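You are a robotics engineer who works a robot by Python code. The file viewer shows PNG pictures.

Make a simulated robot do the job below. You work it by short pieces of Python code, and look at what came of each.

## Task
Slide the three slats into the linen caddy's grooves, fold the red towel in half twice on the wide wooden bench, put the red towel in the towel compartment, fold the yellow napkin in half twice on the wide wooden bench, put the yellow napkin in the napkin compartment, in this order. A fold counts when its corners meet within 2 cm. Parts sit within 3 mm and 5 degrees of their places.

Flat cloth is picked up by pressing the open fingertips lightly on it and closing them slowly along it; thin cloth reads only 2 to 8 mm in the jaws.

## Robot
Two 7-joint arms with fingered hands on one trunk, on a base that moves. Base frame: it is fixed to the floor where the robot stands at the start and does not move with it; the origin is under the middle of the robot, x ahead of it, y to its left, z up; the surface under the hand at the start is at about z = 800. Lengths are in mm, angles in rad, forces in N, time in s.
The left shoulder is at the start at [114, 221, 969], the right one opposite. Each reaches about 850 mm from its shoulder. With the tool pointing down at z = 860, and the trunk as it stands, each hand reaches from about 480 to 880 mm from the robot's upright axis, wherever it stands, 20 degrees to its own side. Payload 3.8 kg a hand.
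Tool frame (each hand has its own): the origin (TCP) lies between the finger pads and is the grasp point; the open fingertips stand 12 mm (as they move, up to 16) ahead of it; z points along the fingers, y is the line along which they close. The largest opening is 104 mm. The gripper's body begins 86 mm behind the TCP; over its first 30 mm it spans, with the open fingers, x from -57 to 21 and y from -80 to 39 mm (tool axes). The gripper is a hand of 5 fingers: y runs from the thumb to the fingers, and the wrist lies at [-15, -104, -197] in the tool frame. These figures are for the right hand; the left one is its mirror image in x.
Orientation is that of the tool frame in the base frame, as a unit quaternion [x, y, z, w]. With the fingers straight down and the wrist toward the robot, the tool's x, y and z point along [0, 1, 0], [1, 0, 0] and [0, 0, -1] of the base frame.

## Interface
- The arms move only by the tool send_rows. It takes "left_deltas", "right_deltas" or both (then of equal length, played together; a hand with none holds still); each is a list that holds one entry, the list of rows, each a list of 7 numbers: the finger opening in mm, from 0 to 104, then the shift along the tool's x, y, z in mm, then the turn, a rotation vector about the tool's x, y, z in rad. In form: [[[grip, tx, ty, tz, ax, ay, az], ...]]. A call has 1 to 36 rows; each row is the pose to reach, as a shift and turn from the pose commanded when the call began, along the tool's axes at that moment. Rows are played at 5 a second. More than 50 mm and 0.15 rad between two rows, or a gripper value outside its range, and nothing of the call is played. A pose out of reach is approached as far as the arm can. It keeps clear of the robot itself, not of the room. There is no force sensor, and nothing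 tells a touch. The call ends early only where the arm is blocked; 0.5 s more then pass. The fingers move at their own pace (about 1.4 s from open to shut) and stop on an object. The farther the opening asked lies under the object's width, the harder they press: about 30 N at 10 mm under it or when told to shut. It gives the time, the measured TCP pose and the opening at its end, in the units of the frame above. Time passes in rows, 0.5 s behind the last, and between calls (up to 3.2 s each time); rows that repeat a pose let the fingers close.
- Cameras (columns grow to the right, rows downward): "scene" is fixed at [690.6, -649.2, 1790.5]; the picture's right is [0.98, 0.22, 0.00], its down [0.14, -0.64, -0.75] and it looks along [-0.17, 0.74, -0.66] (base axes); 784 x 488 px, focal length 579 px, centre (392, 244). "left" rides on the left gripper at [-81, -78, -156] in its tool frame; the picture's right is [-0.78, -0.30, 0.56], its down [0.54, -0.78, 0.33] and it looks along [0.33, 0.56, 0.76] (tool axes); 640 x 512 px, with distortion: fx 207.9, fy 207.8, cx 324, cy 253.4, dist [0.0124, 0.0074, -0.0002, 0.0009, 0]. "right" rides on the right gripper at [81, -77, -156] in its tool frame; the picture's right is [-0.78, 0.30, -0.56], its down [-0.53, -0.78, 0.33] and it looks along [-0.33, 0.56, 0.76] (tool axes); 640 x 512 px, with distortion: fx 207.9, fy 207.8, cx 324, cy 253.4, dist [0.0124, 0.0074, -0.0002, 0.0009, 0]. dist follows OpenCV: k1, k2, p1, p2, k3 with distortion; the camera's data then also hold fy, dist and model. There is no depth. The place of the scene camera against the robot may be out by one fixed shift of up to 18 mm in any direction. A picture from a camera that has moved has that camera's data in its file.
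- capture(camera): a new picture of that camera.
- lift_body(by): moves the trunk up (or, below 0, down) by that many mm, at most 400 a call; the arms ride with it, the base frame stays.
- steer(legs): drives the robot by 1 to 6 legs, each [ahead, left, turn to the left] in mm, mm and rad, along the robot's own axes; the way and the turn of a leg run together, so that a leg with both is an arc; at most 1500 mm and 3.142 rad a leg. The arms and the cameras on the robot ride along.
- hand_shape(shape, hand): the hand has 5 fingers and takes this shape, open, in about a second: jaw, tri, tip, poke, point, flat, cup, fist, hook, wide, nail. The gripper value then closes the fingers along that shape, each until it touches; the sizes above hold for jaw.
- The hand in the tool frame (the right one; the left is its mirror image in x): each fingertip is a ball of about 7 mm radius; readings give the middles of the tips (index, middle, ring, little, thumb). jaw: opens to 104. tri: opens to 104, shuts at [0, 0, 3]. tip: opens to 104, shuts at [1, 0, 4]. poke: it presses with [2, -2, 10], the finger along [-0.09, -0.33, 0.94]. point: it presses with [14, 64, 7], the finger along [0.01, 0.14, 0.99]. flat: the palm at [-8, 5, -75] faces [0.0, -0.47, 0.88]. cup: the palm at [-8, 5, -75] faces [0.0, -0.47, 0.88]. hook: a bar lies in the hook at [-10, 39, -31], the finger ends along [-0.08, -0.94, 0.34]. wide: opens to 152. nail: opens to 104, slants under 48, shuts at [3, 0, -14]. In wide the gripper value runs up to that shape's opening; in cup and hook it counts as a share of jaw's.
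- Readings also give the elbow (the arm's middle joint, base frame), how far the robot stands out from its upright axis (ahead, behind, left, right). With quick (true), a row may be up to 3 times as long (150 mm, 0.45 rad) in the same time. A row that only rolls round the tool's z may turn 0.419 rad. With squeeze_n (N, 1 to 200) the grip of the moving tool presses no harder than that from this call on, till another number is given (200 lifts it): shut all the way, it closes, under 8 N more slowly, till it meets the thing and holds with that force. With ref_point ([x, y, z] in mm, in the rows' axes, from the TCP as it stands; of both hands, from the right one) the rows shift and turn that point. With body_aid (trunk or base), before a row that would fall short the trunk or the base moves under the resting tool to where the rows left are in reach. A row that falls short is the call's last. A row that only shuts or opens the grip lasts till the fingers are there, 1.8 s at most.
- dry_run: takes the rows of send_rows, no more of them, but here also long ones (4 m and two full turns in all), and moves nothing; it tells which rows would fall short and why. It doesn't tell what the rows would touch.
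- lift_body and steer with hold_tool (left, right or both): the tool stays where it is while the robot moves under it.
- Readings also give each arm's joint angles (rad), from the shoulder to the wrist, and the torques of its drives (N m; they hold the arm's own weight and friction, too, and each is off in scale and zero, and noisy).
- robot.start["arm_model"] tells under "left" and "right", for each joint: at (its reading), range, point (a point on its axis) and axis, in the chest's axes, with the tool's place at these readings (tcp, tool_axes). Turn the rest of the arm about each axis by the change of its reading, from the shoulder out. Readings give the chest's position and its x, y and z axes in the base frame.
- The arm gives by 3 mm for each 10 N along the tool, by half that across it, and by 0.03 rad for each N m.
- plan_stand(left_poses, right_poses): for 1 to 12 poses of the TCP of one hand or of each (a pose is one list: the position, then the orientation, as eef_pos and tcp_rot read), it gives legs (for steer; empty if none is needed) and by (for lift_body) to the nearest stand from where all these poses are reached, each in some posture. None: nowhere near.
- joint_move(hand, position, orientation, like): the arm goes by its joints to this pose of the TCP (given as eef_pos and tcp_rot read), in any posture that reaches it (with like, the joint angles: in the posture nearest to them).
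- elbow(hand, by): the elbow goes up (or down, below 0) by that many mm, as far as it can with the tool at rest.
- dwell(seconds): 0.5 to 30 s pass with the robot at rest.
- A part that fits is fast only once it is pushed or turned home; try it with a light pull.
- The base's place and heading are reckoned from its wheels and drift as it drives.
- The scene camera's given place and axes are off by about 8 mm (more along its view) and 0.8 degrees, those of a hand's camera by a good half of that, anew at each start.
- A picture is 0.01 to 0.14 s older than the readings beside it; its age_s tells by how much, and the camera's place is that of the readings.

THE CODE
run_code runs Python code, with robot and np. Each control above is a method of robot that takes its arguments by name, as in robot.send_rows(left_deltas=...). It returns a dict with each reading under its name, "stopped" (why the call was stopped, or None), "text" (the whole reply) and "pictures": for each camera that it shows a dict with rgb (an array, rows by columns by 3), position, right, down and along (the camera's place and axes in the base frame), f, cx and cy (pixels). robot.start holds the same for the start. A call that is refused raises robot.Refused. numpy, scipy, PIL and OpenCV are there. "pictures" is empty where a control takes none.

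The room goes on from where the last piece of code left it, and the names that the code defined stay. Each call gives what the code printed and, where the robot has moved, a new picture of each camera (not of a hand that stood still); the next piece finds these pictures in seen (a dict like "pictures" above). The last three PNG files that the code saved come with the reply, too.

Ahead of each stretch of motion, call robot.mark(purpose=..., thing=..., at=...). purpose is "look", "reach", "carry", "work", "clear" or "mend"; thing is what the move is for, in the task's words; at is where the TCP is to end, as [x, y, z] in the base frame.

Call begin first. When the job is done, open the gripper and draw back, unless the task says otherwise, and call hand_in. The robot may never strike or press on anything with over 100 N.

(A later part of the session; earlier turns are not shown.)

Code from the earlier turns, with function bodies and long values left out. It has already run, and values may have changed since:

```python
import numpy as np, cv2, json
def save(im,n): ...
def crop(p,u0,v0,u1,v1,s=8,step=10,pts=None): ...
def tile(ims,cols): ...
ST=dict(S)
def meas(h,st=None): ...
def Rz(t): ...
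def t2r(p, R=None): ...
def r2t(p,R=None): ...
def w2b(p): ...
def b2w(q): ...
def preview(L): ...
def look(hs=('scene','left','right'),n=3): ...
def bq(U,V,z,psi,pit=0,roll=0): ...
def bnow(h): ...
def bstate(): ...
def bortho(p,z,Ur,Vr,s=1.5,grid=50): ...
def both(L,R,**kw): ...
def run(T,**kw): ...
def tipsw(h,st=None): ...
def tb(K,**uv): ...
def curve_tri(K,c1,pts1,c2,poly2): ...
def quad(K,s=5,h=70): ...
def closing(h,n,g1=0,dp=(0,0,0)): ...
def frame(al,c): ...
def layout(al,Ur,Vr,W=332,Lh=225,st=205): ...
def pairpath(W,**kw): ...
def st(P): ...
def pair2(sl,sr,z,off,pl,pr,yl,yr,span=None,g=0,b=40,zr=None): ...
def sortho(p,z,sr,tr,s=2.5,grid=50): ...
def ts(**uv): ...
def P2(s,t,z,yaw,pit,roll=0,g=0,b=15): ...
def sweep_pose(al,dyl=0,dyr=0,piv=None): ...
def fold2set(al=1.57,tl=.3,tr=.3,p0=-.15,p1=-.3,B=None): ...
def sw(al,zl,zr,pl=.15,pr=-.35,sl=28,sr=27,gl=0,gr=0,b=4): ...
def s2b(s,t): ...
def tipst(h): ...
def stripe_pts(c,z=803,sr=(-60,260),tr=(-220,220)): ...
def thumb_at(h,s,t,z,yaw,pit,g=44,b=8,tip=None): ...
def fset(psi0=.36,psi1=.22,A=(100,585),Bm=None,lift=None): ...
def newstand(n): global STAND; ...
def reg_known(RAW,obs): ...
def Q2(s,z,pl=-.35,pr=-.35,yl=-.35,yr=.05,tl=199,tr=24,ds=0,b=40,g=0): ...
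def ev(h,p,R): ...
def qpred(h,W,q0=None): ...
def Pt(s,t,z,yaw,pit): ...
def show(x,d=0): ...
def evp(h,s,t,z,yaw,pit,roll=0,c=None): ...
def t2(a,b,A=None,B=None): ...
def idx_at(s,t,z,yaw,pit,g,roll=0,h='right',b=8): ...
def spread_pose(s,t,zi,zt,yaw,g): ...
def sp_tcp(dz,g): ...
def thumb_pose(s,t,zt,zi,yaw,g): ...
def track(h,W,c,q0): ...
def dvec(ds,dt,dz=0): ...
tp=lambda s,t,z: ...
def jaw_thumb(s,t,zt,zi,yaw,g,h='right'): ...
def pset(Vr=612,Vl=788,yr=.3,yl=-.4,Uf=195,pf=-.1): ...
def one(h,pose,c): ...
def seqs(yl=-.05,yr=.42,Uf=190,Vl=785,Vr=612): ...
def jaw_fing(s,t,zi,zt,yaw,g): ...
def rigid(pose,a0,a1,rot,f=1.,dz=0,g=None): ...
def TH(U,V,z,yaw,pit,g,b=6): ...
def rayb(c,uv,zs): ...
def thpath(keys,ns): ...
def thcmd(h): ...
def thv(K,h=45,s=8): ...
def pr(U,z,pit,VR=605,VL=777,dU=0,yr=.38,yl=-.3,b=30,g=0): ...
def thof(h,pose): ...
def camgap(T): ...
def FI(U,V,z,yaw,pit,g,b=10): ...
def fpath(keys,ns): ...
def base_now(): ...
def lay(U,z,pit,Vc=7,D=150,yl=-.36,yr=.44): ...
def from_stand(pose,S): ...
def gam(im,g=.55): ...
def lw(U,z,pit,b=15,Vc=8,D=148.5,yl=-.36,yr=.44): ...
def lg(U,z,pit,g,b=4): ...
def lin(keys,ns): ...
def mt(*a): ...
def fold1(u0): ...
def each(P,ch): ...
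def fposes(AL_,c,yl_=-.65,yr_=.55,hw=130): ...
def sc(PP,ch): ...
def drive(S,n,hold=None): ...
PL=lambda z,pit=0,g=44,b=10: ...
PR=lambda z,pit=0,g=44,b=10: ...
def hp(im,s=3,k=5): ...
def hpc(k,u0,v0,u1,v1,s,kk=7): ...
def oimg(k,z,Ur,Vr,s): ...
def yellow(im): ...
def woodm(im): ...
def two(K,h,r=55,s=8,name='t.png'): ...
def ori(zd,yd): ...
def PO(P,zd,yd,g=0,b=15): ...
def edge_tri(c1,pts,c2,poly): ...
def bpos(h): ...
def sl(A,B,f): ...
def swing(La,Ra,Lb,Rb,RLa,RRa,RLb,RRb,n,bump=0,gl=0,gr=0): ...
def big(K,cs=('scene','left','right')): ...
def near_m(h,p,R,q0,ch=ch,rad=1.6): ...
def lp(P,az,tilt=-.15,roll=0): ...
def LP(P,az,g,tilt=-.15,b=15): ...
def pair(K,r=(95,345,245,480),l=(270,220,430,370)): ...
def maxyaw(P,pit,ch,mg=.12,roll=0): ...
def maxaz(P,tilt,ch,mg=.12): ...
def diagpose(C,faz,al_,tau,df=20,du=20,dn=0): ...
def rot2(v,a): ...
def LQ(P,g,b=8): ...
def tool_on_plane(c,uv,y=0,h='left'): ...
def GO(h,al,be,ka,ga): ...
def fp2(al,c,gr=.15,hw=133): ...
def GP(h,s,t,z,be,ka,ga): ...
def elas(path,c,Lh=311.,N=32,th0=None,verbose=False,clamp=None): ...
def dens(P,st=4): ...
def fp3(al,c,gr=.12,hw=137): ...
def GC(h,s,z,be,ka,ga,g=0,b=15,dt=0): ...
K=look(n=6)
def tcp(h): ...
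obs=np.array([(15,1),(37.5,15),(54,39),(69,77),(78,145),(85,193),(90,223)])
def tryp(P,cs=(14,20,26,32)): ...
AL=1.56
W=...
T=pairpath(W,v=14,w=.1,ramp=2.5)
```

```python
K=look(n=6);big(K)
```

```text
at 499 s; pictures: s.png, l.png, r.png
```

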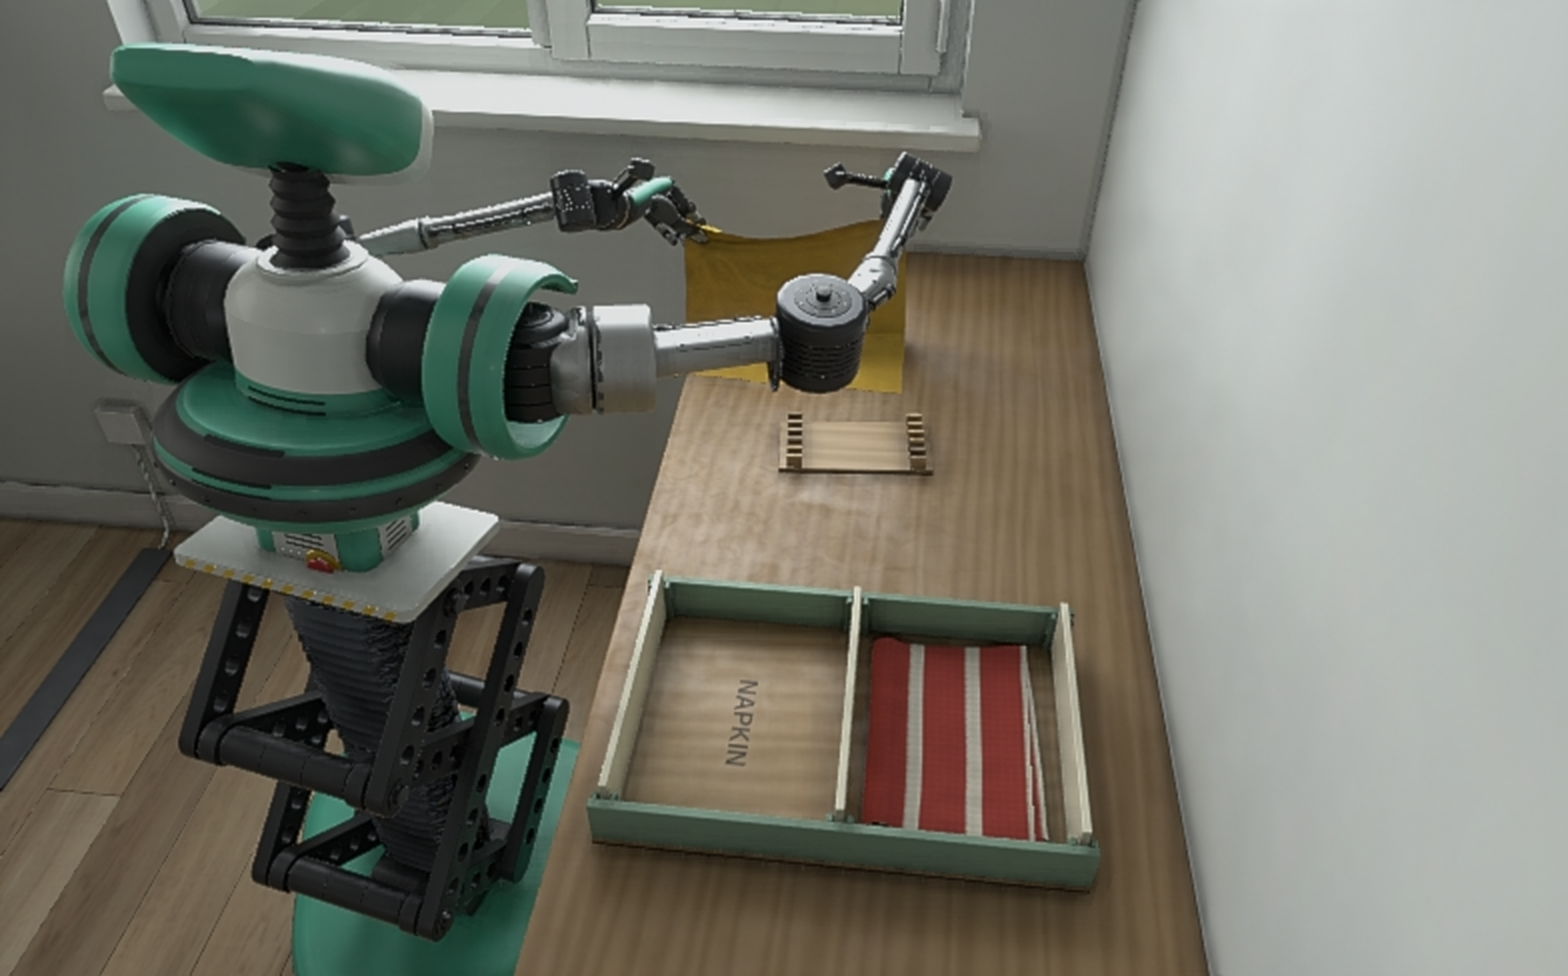

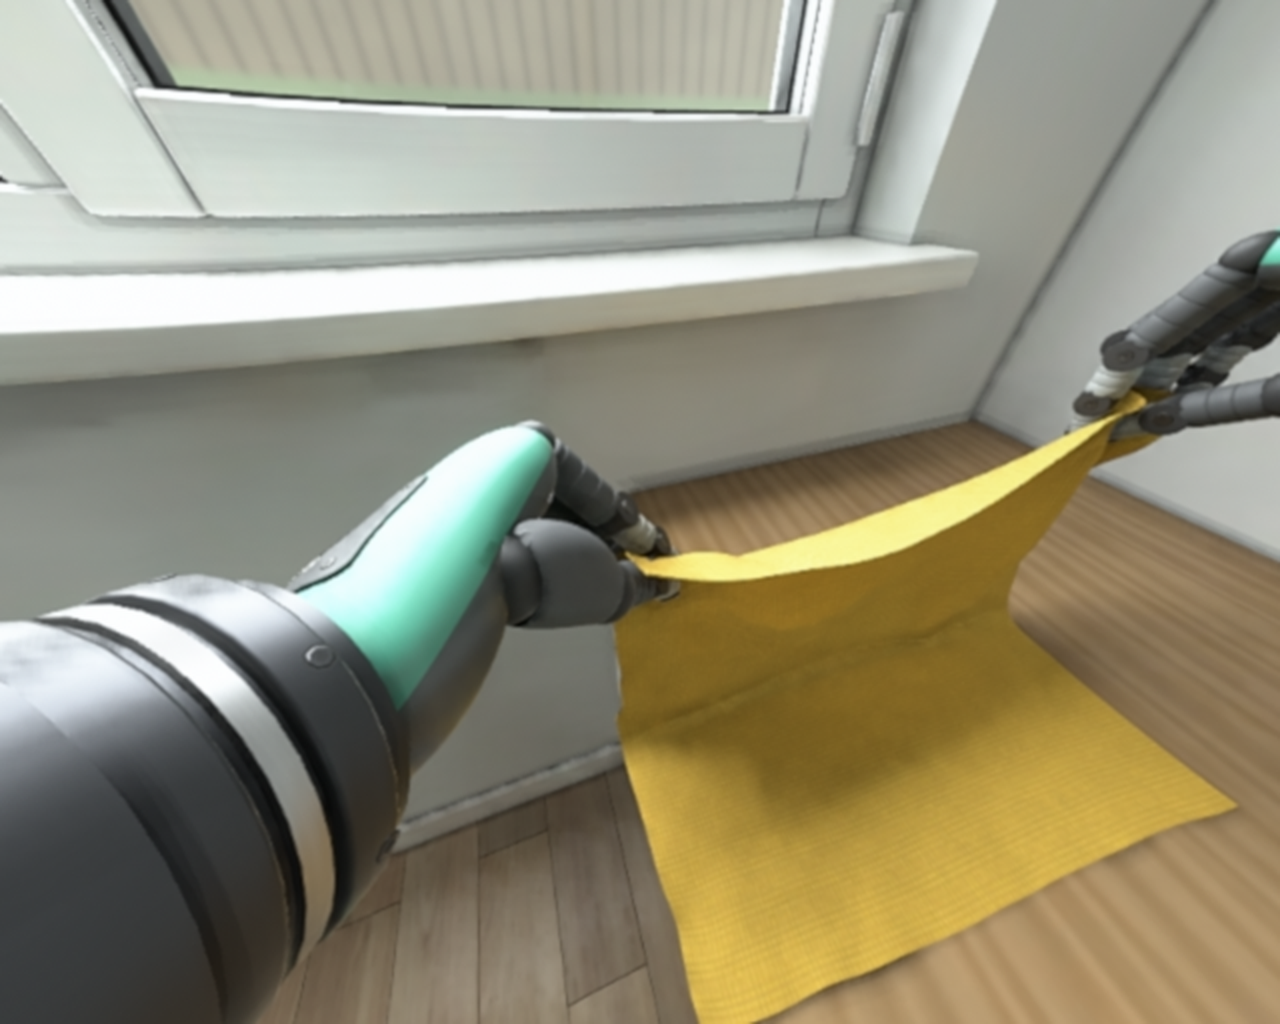

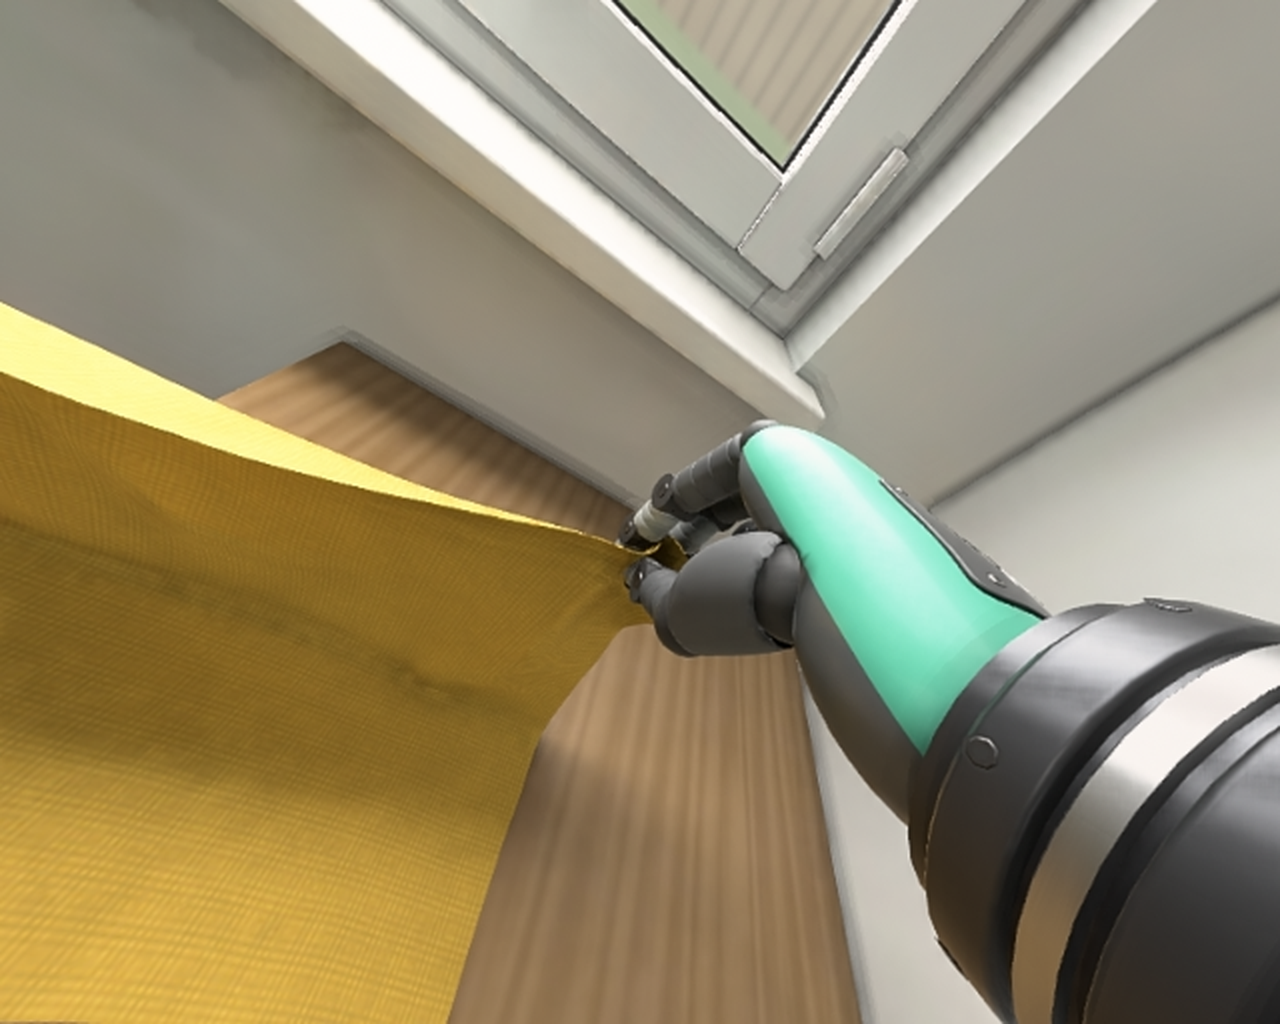

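```python
print('hem',[rayb('left',uv,[801.5])[0] for uv in [(378,511),(440,484),(520,447),(575,417),(619,403)]])
print('near side',[rayb('left',uv,[801.5])[0] for uv in [(349,511),(340,470),(330,435),(320,400),(312,372)]])
print('far side L',[rayb('left',uv,[801.5])[0] for uv in [(600,388),(560,356),(520,323),(508,312)]])
print('far side R',[rayb('right',uv,[801.5])[0] for uv in [(225,511),(240,465),(255,415),(268,373)]])
print('scene',rayb('scene',(450.5,196),[801.5]),rayb('scene',(341,187.5),[801.5]))
edge_tri('right',[(255,415),(263,388),(269,370),(277,357),(290,338),(305,318)],'left',[(560,356),(520,323),(508,312),(503.5,303),(506,292),(513,278),(530,256),(549,232)])
save(gam(crop(K['scene'],330,95,470,205,s=9,step=10),.7),'t.png')
```

```text
hem [[1.0, 614.0, 802.0], [65.0, 610.0, 802.0], [162.0, 607.0, 802.0], [244.0, 608.0, 802.0], [305.0, 604.0, 802.0]]
near side [[-24.0, 622.0, 802.0], [-22.0, 647.0, 802.0], [-23.0, 674.0, 802.0], [-24.0, 708.0, 802.0], [-25.0, 741.0, 802.0]]
far side L [[305.0, 619.0, 802.0], [305.0, 658.0, 802.0], [306.0, 709.0, 802.0], [308.0, 730.0, 802.0]]
far side R [[304.0, 617.0, 802.0], [304.0, 645.0, 802.0], [304.0, 686.0, 802.0], [303.0, 732.0, 802.0]]
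scene [[306.0, 604.0, 802.0]] [[-9.0, 610.0, 802.0]]
(255, 415) [536.9 337. ] (array([302.7, 685.3, 803.9]), [[-0.1, 0.2], [-0.1, -0.1]])
(263, 388) [517.4 320.6] (array([301.7, 712.7, 805.2]), [[-0.0, 0.0], [-0.0, -0.0]])
(269, 370) [506.2 308.5] (array([300.4, 732.3, 810.9]), [[0.0, -0.0], [0.0, 0.0]])
(277, 357) [505.  296.3] (array([300.3, 743.9, 828.2]), [[0.0, -0.0], [0.0, 0.0]])
(290, 338) [516.2 273.9] (array([293.2, 749.1, 876.7]), [[-0.0, 0.1], [-0.0, -0.0]])
(305, 318) [536.8 247.5] (array([283.9, 747.1, 929.7]), [[0.0, -0.0], [0.0, 0.0]])
at 499 s; pictures: t.png
```

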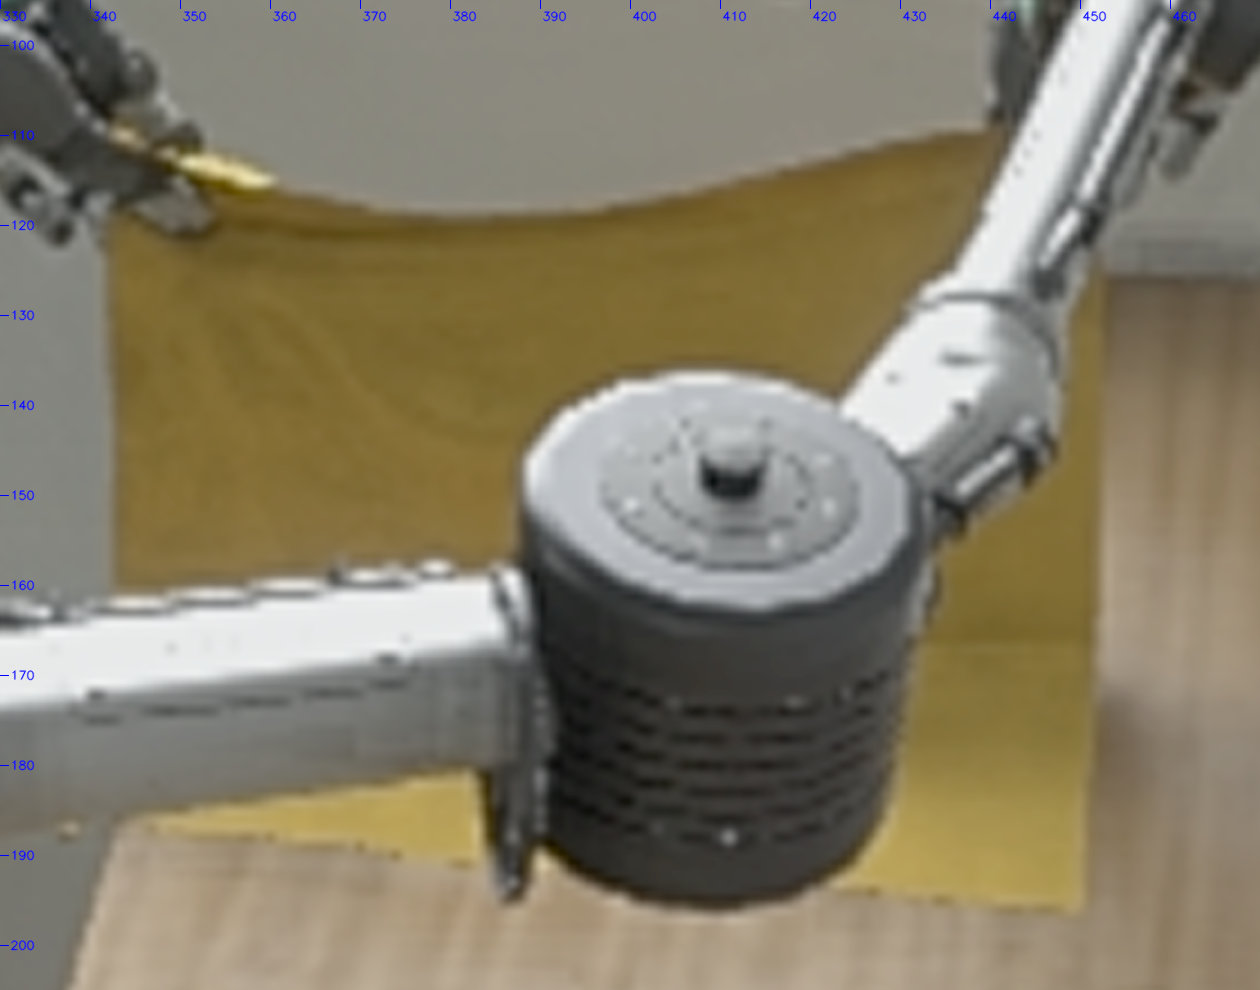

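```python
K=look(n=10)
save(tile([gam(crop(K['left'],295,255,365,320,s=12,step=10),.6),gam(crop(K['left'],530,175,600,240,s=12,step=10),.6)],2),'t.png')
save(tile([gam(crop(K['right'],295,255,365,320,s=12,step=10),.6),gam(crop(K['scene'],330,95,370,132,s=21,step=10),.6)],2),'u.png')
for Lh in (296,300,304,308):
    X,Z,_,th=elas(dens([(96,267),(120,225),(142,175)],15),22,Lh=Lh)[-1];print(Lh,[round(float(np.interp(z,Z+np.arange(len(Z))*1e-6,X))) for z in (10,27,76,129)],'obs 128 140 145 143')
edge_tri('left',[(307.5,318),(309,335),(309.5,355),(312,372)],'scene',[(341.5,120),(342,135),(342.5,160),(342,175)])
```

```text
296 [125, 135, 140, 141] obs 128 140 145 143
300 [129, 139, 143, 142] obs 128 140 145 143
304 [134, 142, 144, 143] obs 128 140 145 143
308 [138, 146, 146, 144] obs 128 140 145 143
(307.5, 318) [341.7 126.4] (array([-23. , 742.7, 923.6]), [[0.0, -0.1], [-0.0, 0.0]])
(309, 335) [342.  135.4] (array([-23.5, 741.6, 894.2]), [[0.0, -0.0], [-0.0, 0.0]])
(309.5, 355) [342.3 148.6] (array([-25.3, 741.9, 849. ]), [[0.0, -0.0], [-0.0, 0.0]])
(312, 372) [342.5 159.6] (array([-25.5, 736.4, 813.7]), [[-0.0, 0.0], [0.0, -0.0]])
at 499 s; pictures: t.png, u.png
```

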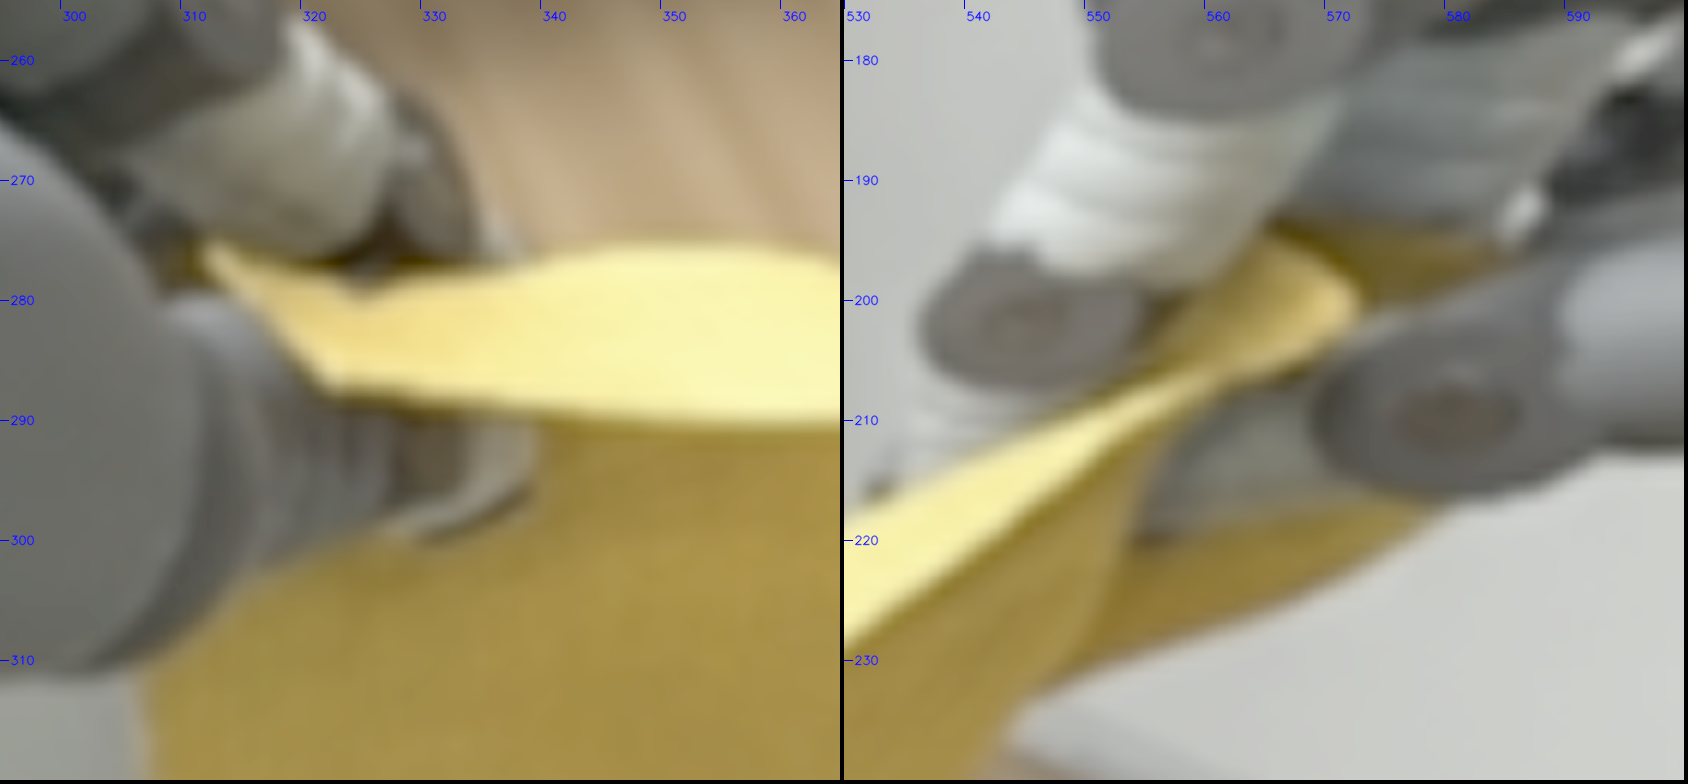

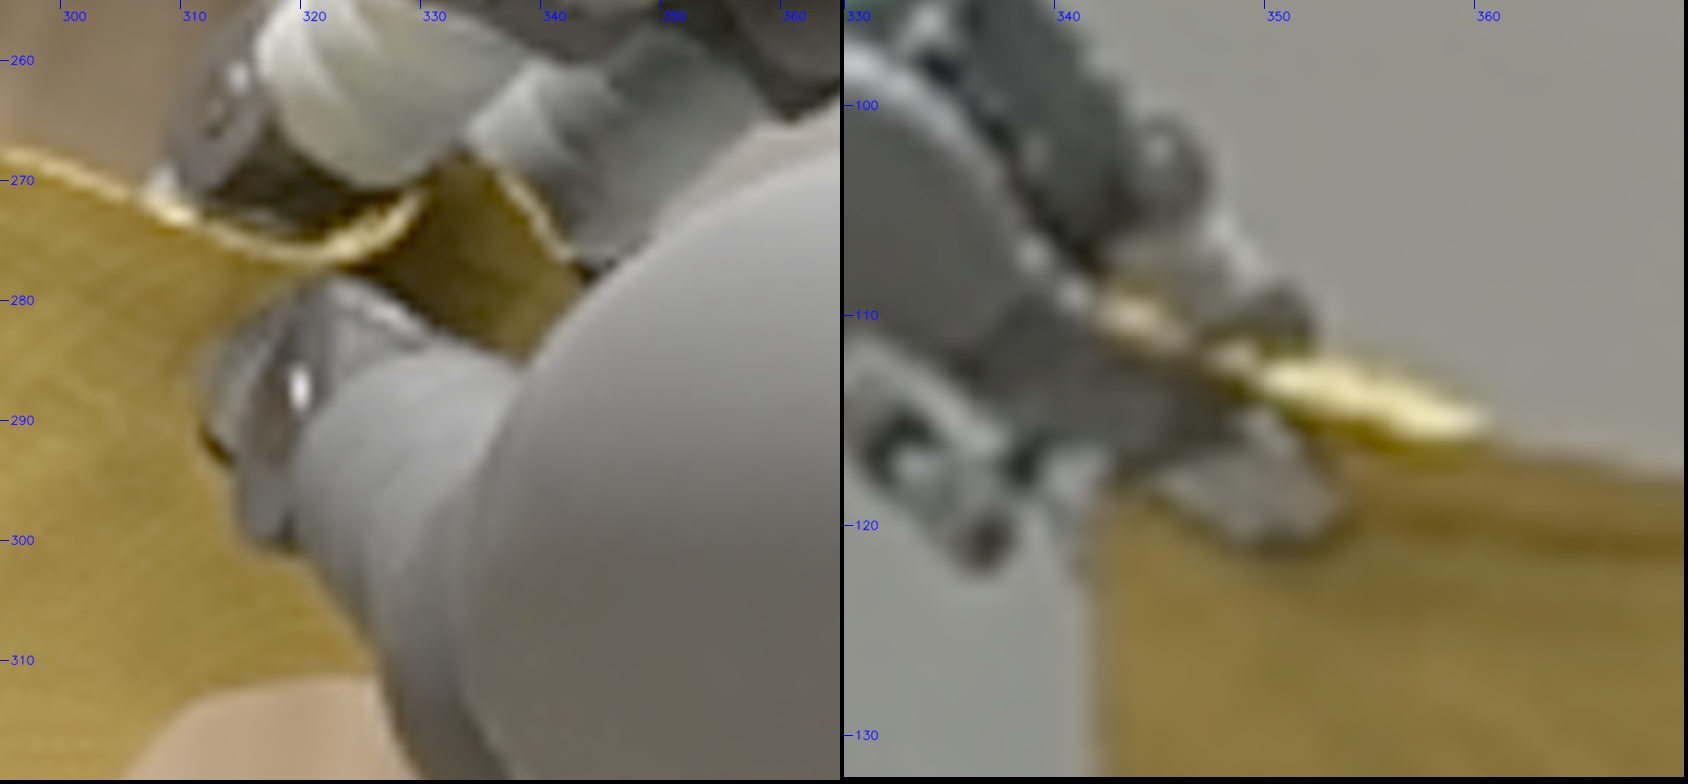

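```python
Pv=[(96,267),(120,225),(141,180),(135,140),(107,102),(77,70),(60,54)]
pa=dens(Pv,4)
def elas2(path,c,Lh):
    out=[];th=None
    for p in path:
        X,Z,t,th=elas([p],c,Lh=Lh,th0=th)[-1];out.append((X,Z,t,th))
    return out
o=elas2(pa,26,304);sm=np.linspace(0,304,33)
tab=[]
for p,(X,Z,t,th) in zip(pa,o):
    if p[1]>181: continue
    tab.append([np.interp(300,sm,X),np.interp(300,sm,Z),np.interp(268,sm,X),np.interp(268,sm,Z),th[28]-np.pi/2,X.max(),-99 if t is None else t-20])
tab=np.array(tab);print(tab[::4].round(1),tab[-1].round(1))
```

```text
[[141.1 176.  141.6 144.    0.  143.2 -99. ]
 [138.9 160.  141.9 128.2   0.1 153.3 -99. ]
 [136.8 144.1 142.5 112.6   0.2 164.3 -99. ]
 [130.9 129.2 139.7  98.5   0.3 171.8 -99. ]
 [121.  115.5 133.   85.8   0.4 176.5 -99. ]
 [111.1 101.8 125.9  73.5   0.6 179.2 -99. ]
 [ 99.8  88.8 116.5  61.6   0.7 178.8 -99. ]
 [ 87.8  76.  105.1  49.3   0.7 176.3 -99. ]
 [ 75.1  63.1  90.7  35.4   0.7 170.4 -99. ]
 [ 60.3  50.   66.3  18.8   0.4 154.9   2.2]] [ 60.3  50.   66.3  18.8   0.4 154.9   2.2]
at 499 s; pictures: none, as the robot has not moved
```

```python
AL=1.57
def HP(h,U,V,z,be,ka,ga,g=0,b=8): return (*t2r(b2w([U,V,z]),GO(h,AL,be,ka,ga)),g,b)
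keys=[# uL,sL,hL, beL,kaL, uR,sR,hR, beR
 (-2,137,114,.5,.18,276,137,145,.33),(-1,132,86,.8,.42,279,121,116,.4),(-1,116,61,1.1,.67,281,100,89,.47),(-1,95,42,1.38,.89,281,80,68,.52),(-1,75,27,1.57,1.05,281,65,54,.55)]
W=[(HP('left',k[0],614+k[1],801+k[2],k[3],k[4],.7+.085*i/4),HP('right',k[5],604+k[6],801+k[7],k[8],0,.08)) for i,k in enumerate(keys)]
T=pairpath(W,v=10,w=.1,ramp=2.5);print(len(T['left']),camgap(T))
for h in T:
    for q in qpred(h,T[h][3::4]+[T[h][-1]]): print(h,q)
print([round(np.linalg.norm(a[0]-b[0])) for a,b in zip(T['left'],T['right'])])
robot.mark(purpose='work',thing='yellow napkin',at=[float(x) for x in T['right'][-1][0]])
print(run(T));print(tcp('left'),tcp('right'),w2b(r2t(np.array(ST['right_elbow']))))
```

```text
21 247.25486792401415
left (array([ 1.3 ,  0.15, -1.31,  1.39,  0.21, -0.84,  1.71]), array([-462.,  520., 1012.]))
left (array([ 1.29,  0.18, -1.39,  1.36,  0.15, -0.68,  1.64]), array([-470.,  519., 1007.]))
left (array([ 1.28,  0.19, -1.45,  1.36,  0.11, -0.61,  1.51]), array([-473.,  518., 1004.]))
left (array([ 1.33,  0.19, -1.57,  1.4 ,  0.07, -0.65,  1.45]), array([-471.,  521., 1013.]))
left (array([ 1.33,  0.17, -1.63,  1.44,  0.04, -0.73,  1.37]), array([-465.,  521., 1013.]))
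left (array([ 1.33,  0.17, -1.63,  1.44,  0.04, -0.73,  1.37]), array([-465.,  521., 1013.]))
right (array([ 1.49,  1.12, -1.26,  1.13,  1.81, -0.69, -0.35]), array([ 211.,  267., 1100.]))
right (array([ 1.33,  1.18, -1.18,  1.21,  1.86, -0.57, -0.43]), array([ 216.,  245., 1085.]))
right (array([ 1.11,  1.25, -1.04,  1.29,  1.99, -0.44, -0.58]), array([ 220.,  217., 1071.]))
right (array([ 0.87,  1.29, -0.87,  1.35,  2.19, -0.34, -0.8 ]), array([ 221.,  194., 1062.]))
right (array([ 0.63,  1.31, -0.7 ,  1.4 ,  2.46, -0.28, -1.09]), array([ 220.,  175., 1055.]))
right (array([ 0.62,  1.31, -0.69,  1.4 ,  2.47, -0.28, -1.11]), array([ 220.,  174., 1055.]))
[274, 275, 277, 278, 280, 280, 281, 282, 282, 283, 283, 284, 284, 285, 284, 284, 284, 284, 284, 284, 284]
left pos [262.7 716.8 829. ] err [-0.7 -1.3  1. ] rot err [-0.0, -0.004, -0.003] grip 0.0 q [1.314, 0.175, -1.606, 1.452, 0.037, -0.733, 1.342] elbow [-183.0, 507.0, 1010.2]
right pos [545.  724.  855.8] err [-1.1  0.3  0.8] rot err [0.002, -0.004, -0.003] grip 1.6 q [0.754, 1.349, -0.874, 1.412, 2.621, -0.243, -1.208] elbow [534.9, 227.7, 1065.6]
chest [23.6, 177.0, 1134.4] bow 0.162 base [27.1, 157.7, 1.468] t 503.5
True
[ -1.9 687.8 829. ] [279.9 669.4 855.8] [ 224.98  176.06 1065.6 ]
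at 503 s; pictures: scene, right, left
```

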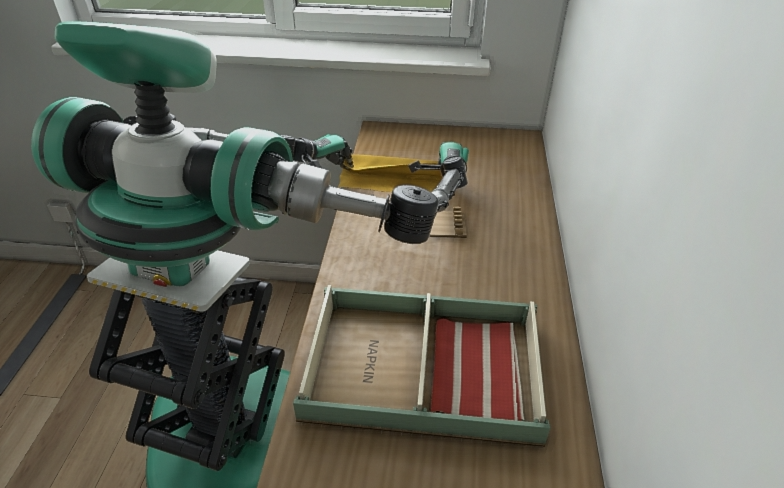

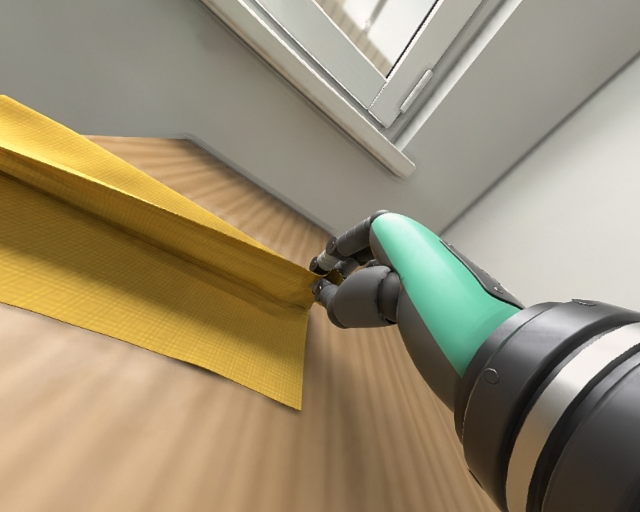

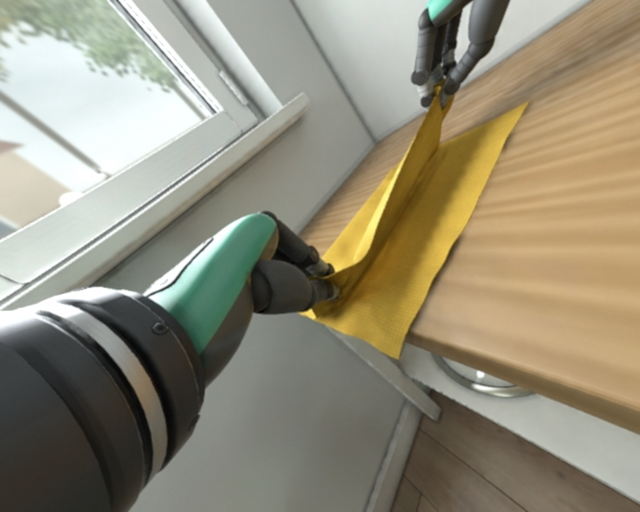

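```python
K=look(n=6);big(K)
```

```text
at 504 s; pictures: s.png, l.png, r.png
```

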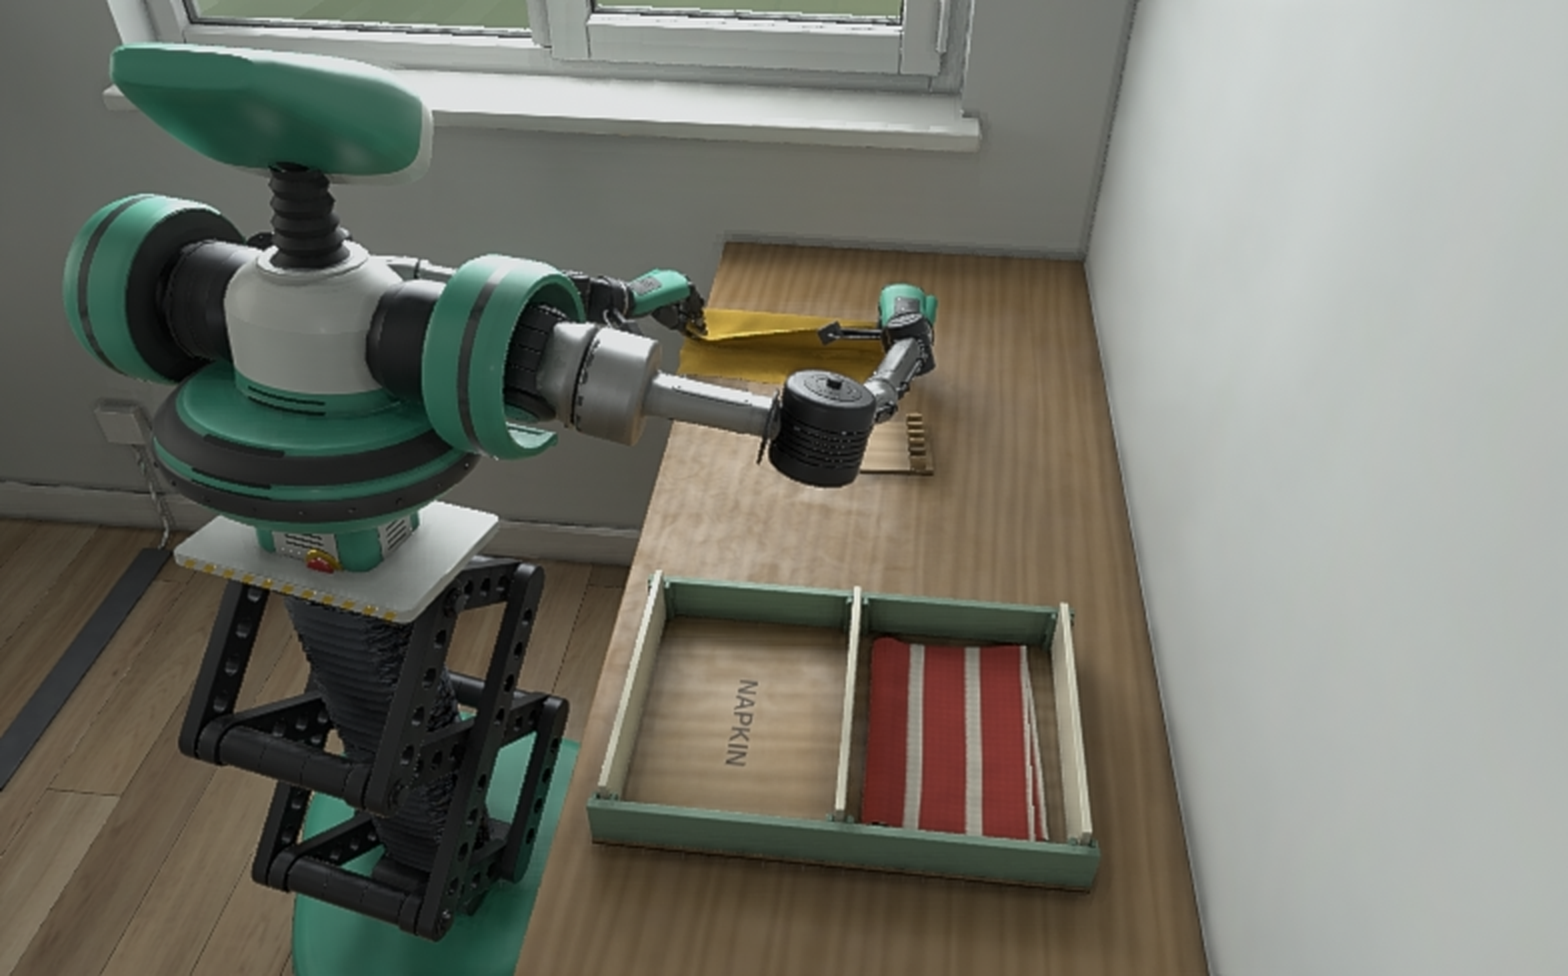

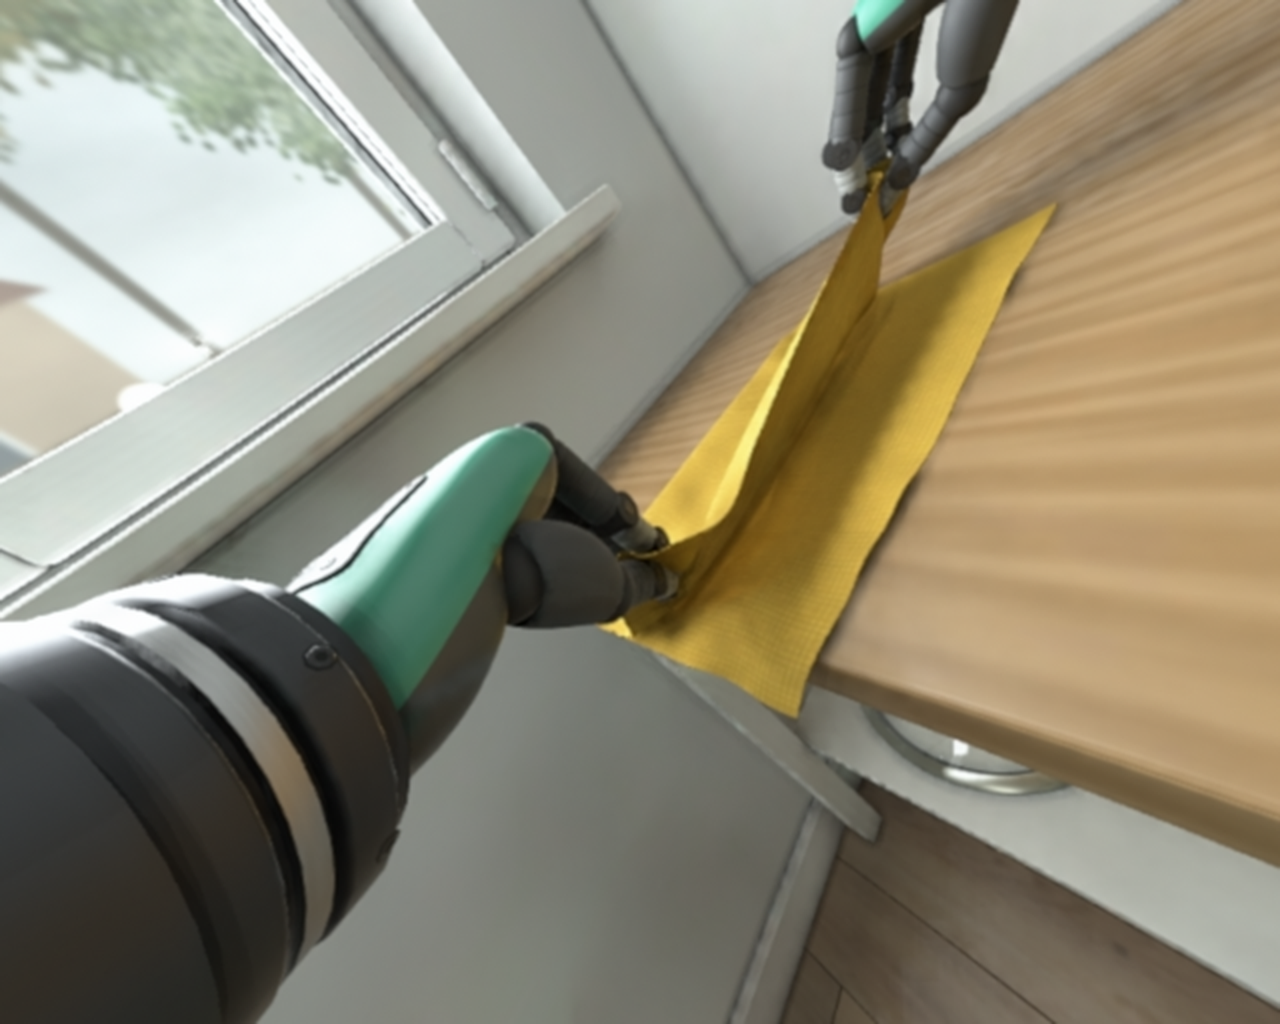

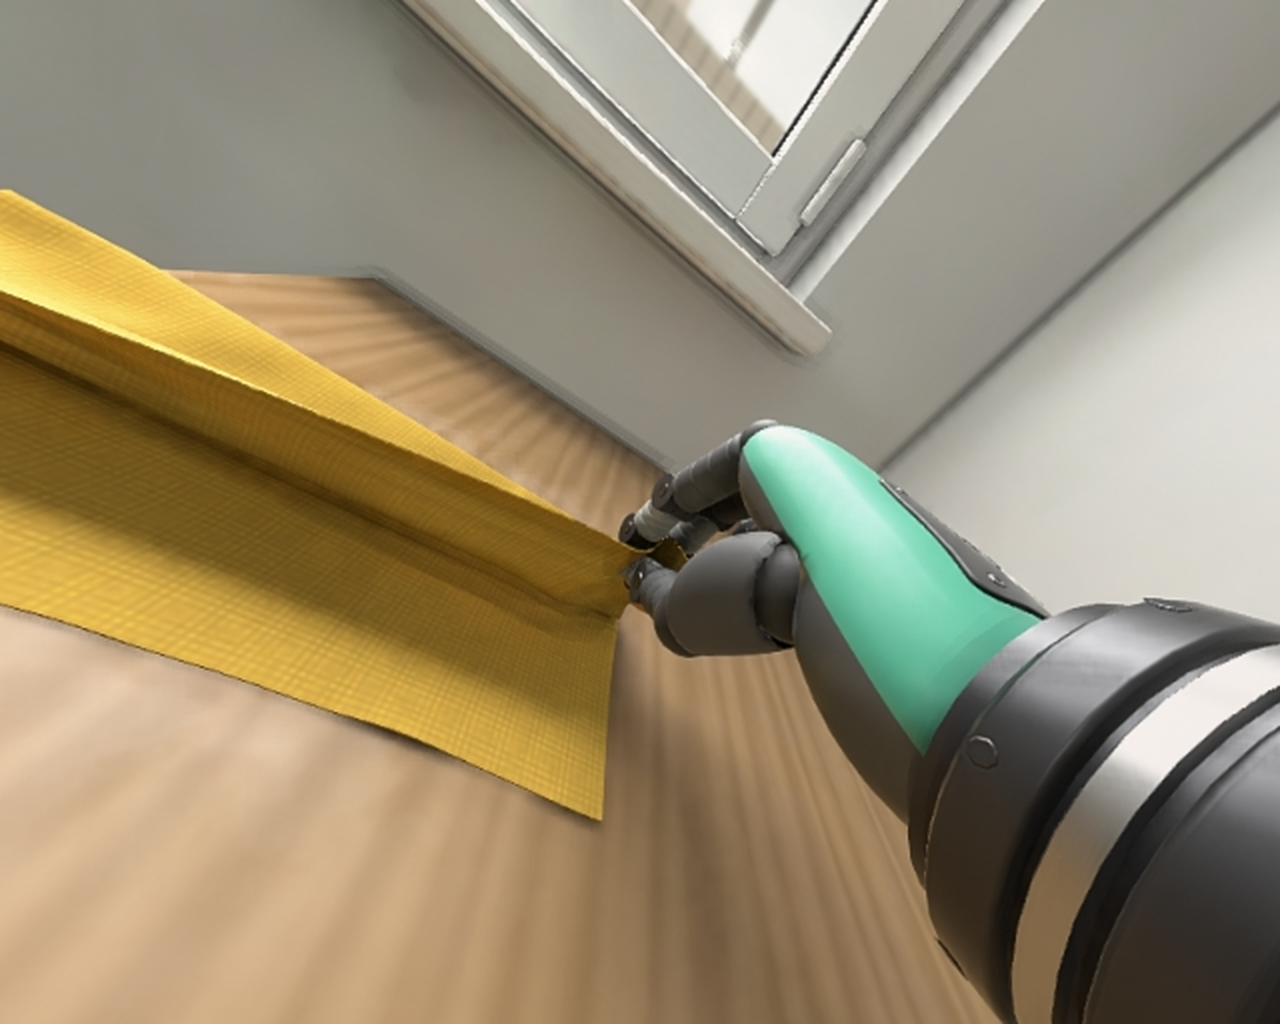

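```python
K=look(n=10)
save(gam(crop(K['left'],290,70,540,370,s=4,step=20),.7),'t.png')
save(gam(crop(K['scene'],330,140,470,205,s=11,step=10),.7),'u.png')
zs=[801.5,810,820,830]
print('scene crest',rayb('scene',(355,154.7),zs),rayb('scene',(410,158),zs))
print('right crest',rayb('right',(5,95),zs),rayb('right',(85,136),zs),rayb('right',(180,194),zs),rayb('right',(255,242),zs))
print('left crest',rayb('left',(325,255),zs),rayb('left',(360,210),zs),rayb('left',(395,168),zs))
print('contact R',[rayb('right',uv,[804])[0] for uv in [(0,172),(100,222),(200,270),(290,307),(308,311)]])
print('contact L',[rayb('left',uv,[804])[0] for uv in [(316,318),(345,296),(380,245),(410,195),(438,146)]])
print('hem',rayb('right',(301,410),[801.5]),rayb('left',(528,102),[801.5]),rayb('left',(398,358),[801.5,797]),rayb('left',(410,330),[801.5]))
```

```text
scene crest [[4.0, 786.0, 802.0], [7.0, 773.0, 810.0], [10.0, 758.0, 820.0], [12.0, 742.0, 830.0]] [[175.0, 787.0, 802.0], [176.0, 774.0, 810.0], [177.0, 758.0, 820.0], [178.0, 743.0, 830.0]]
right crest [[-53.0, 787.0, 802.0], [-38.0, 772.0, 810.0], [-20.0, 754.0, 820.0], [-2.0, 737.0, 830.0]] [[-0.0, 796.0, 802.0], [12.0, 781.0, 810.0], [26.0, 762.0, 820.0], [40.0, 744.0, 830.0]] [[104.0, 791.0, 802.0], [110.0, 775.0, 810.0], [117.0, 757.0, 820.0], [125.0, 739.0, 830.0]] [[210.0, 780.0, 802.0], [210.0, 766.0, 810.0], [211.0, 748.0, 820.0], [211.0, 731.0, 830.0]]
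left crest [[67.0, 795.0, 802.0], [58.0, 776.0, 810.0], [49.0, 755.0, 820.0], [39.0, 733.0, 830.0]] [[170.0, 792.0, 802.0], [155.0, 774.0, 810.0], [137.0, 752.0, 820.0], [119.0, 731.0, 830.0]] [[285.0, 780.0, 802.0], [262.0, 763.0, 810.0], [235.0, 743.0, 820.0], [208.0, 722.0, 830.0]]
contact R [[46.0, 686.0, 804.0], [106.0, 683.0, 804.0], [184.0, 683.0, 804.0], [278.0, 693.0, 804.0], [300.0, 701.0, 804.0]]
contact L [[-25.0, 714.0, 804.0], [7.0, 692.0, 804.0], [77.0, 689.0, 804.0], [167.0, 693.0, 804.0], [288.0, 701.0, 804.0]]
hem [[302.0, 603.0, 802.0]] [[300.0, 606.0, 802.0]] [[-25.0, 614.0, 802.0], [-24.0, 618.0, 797.0]] [[-5.0, 615.0, 802.0]]
at 504 s; pictures: t.png, u.png
```

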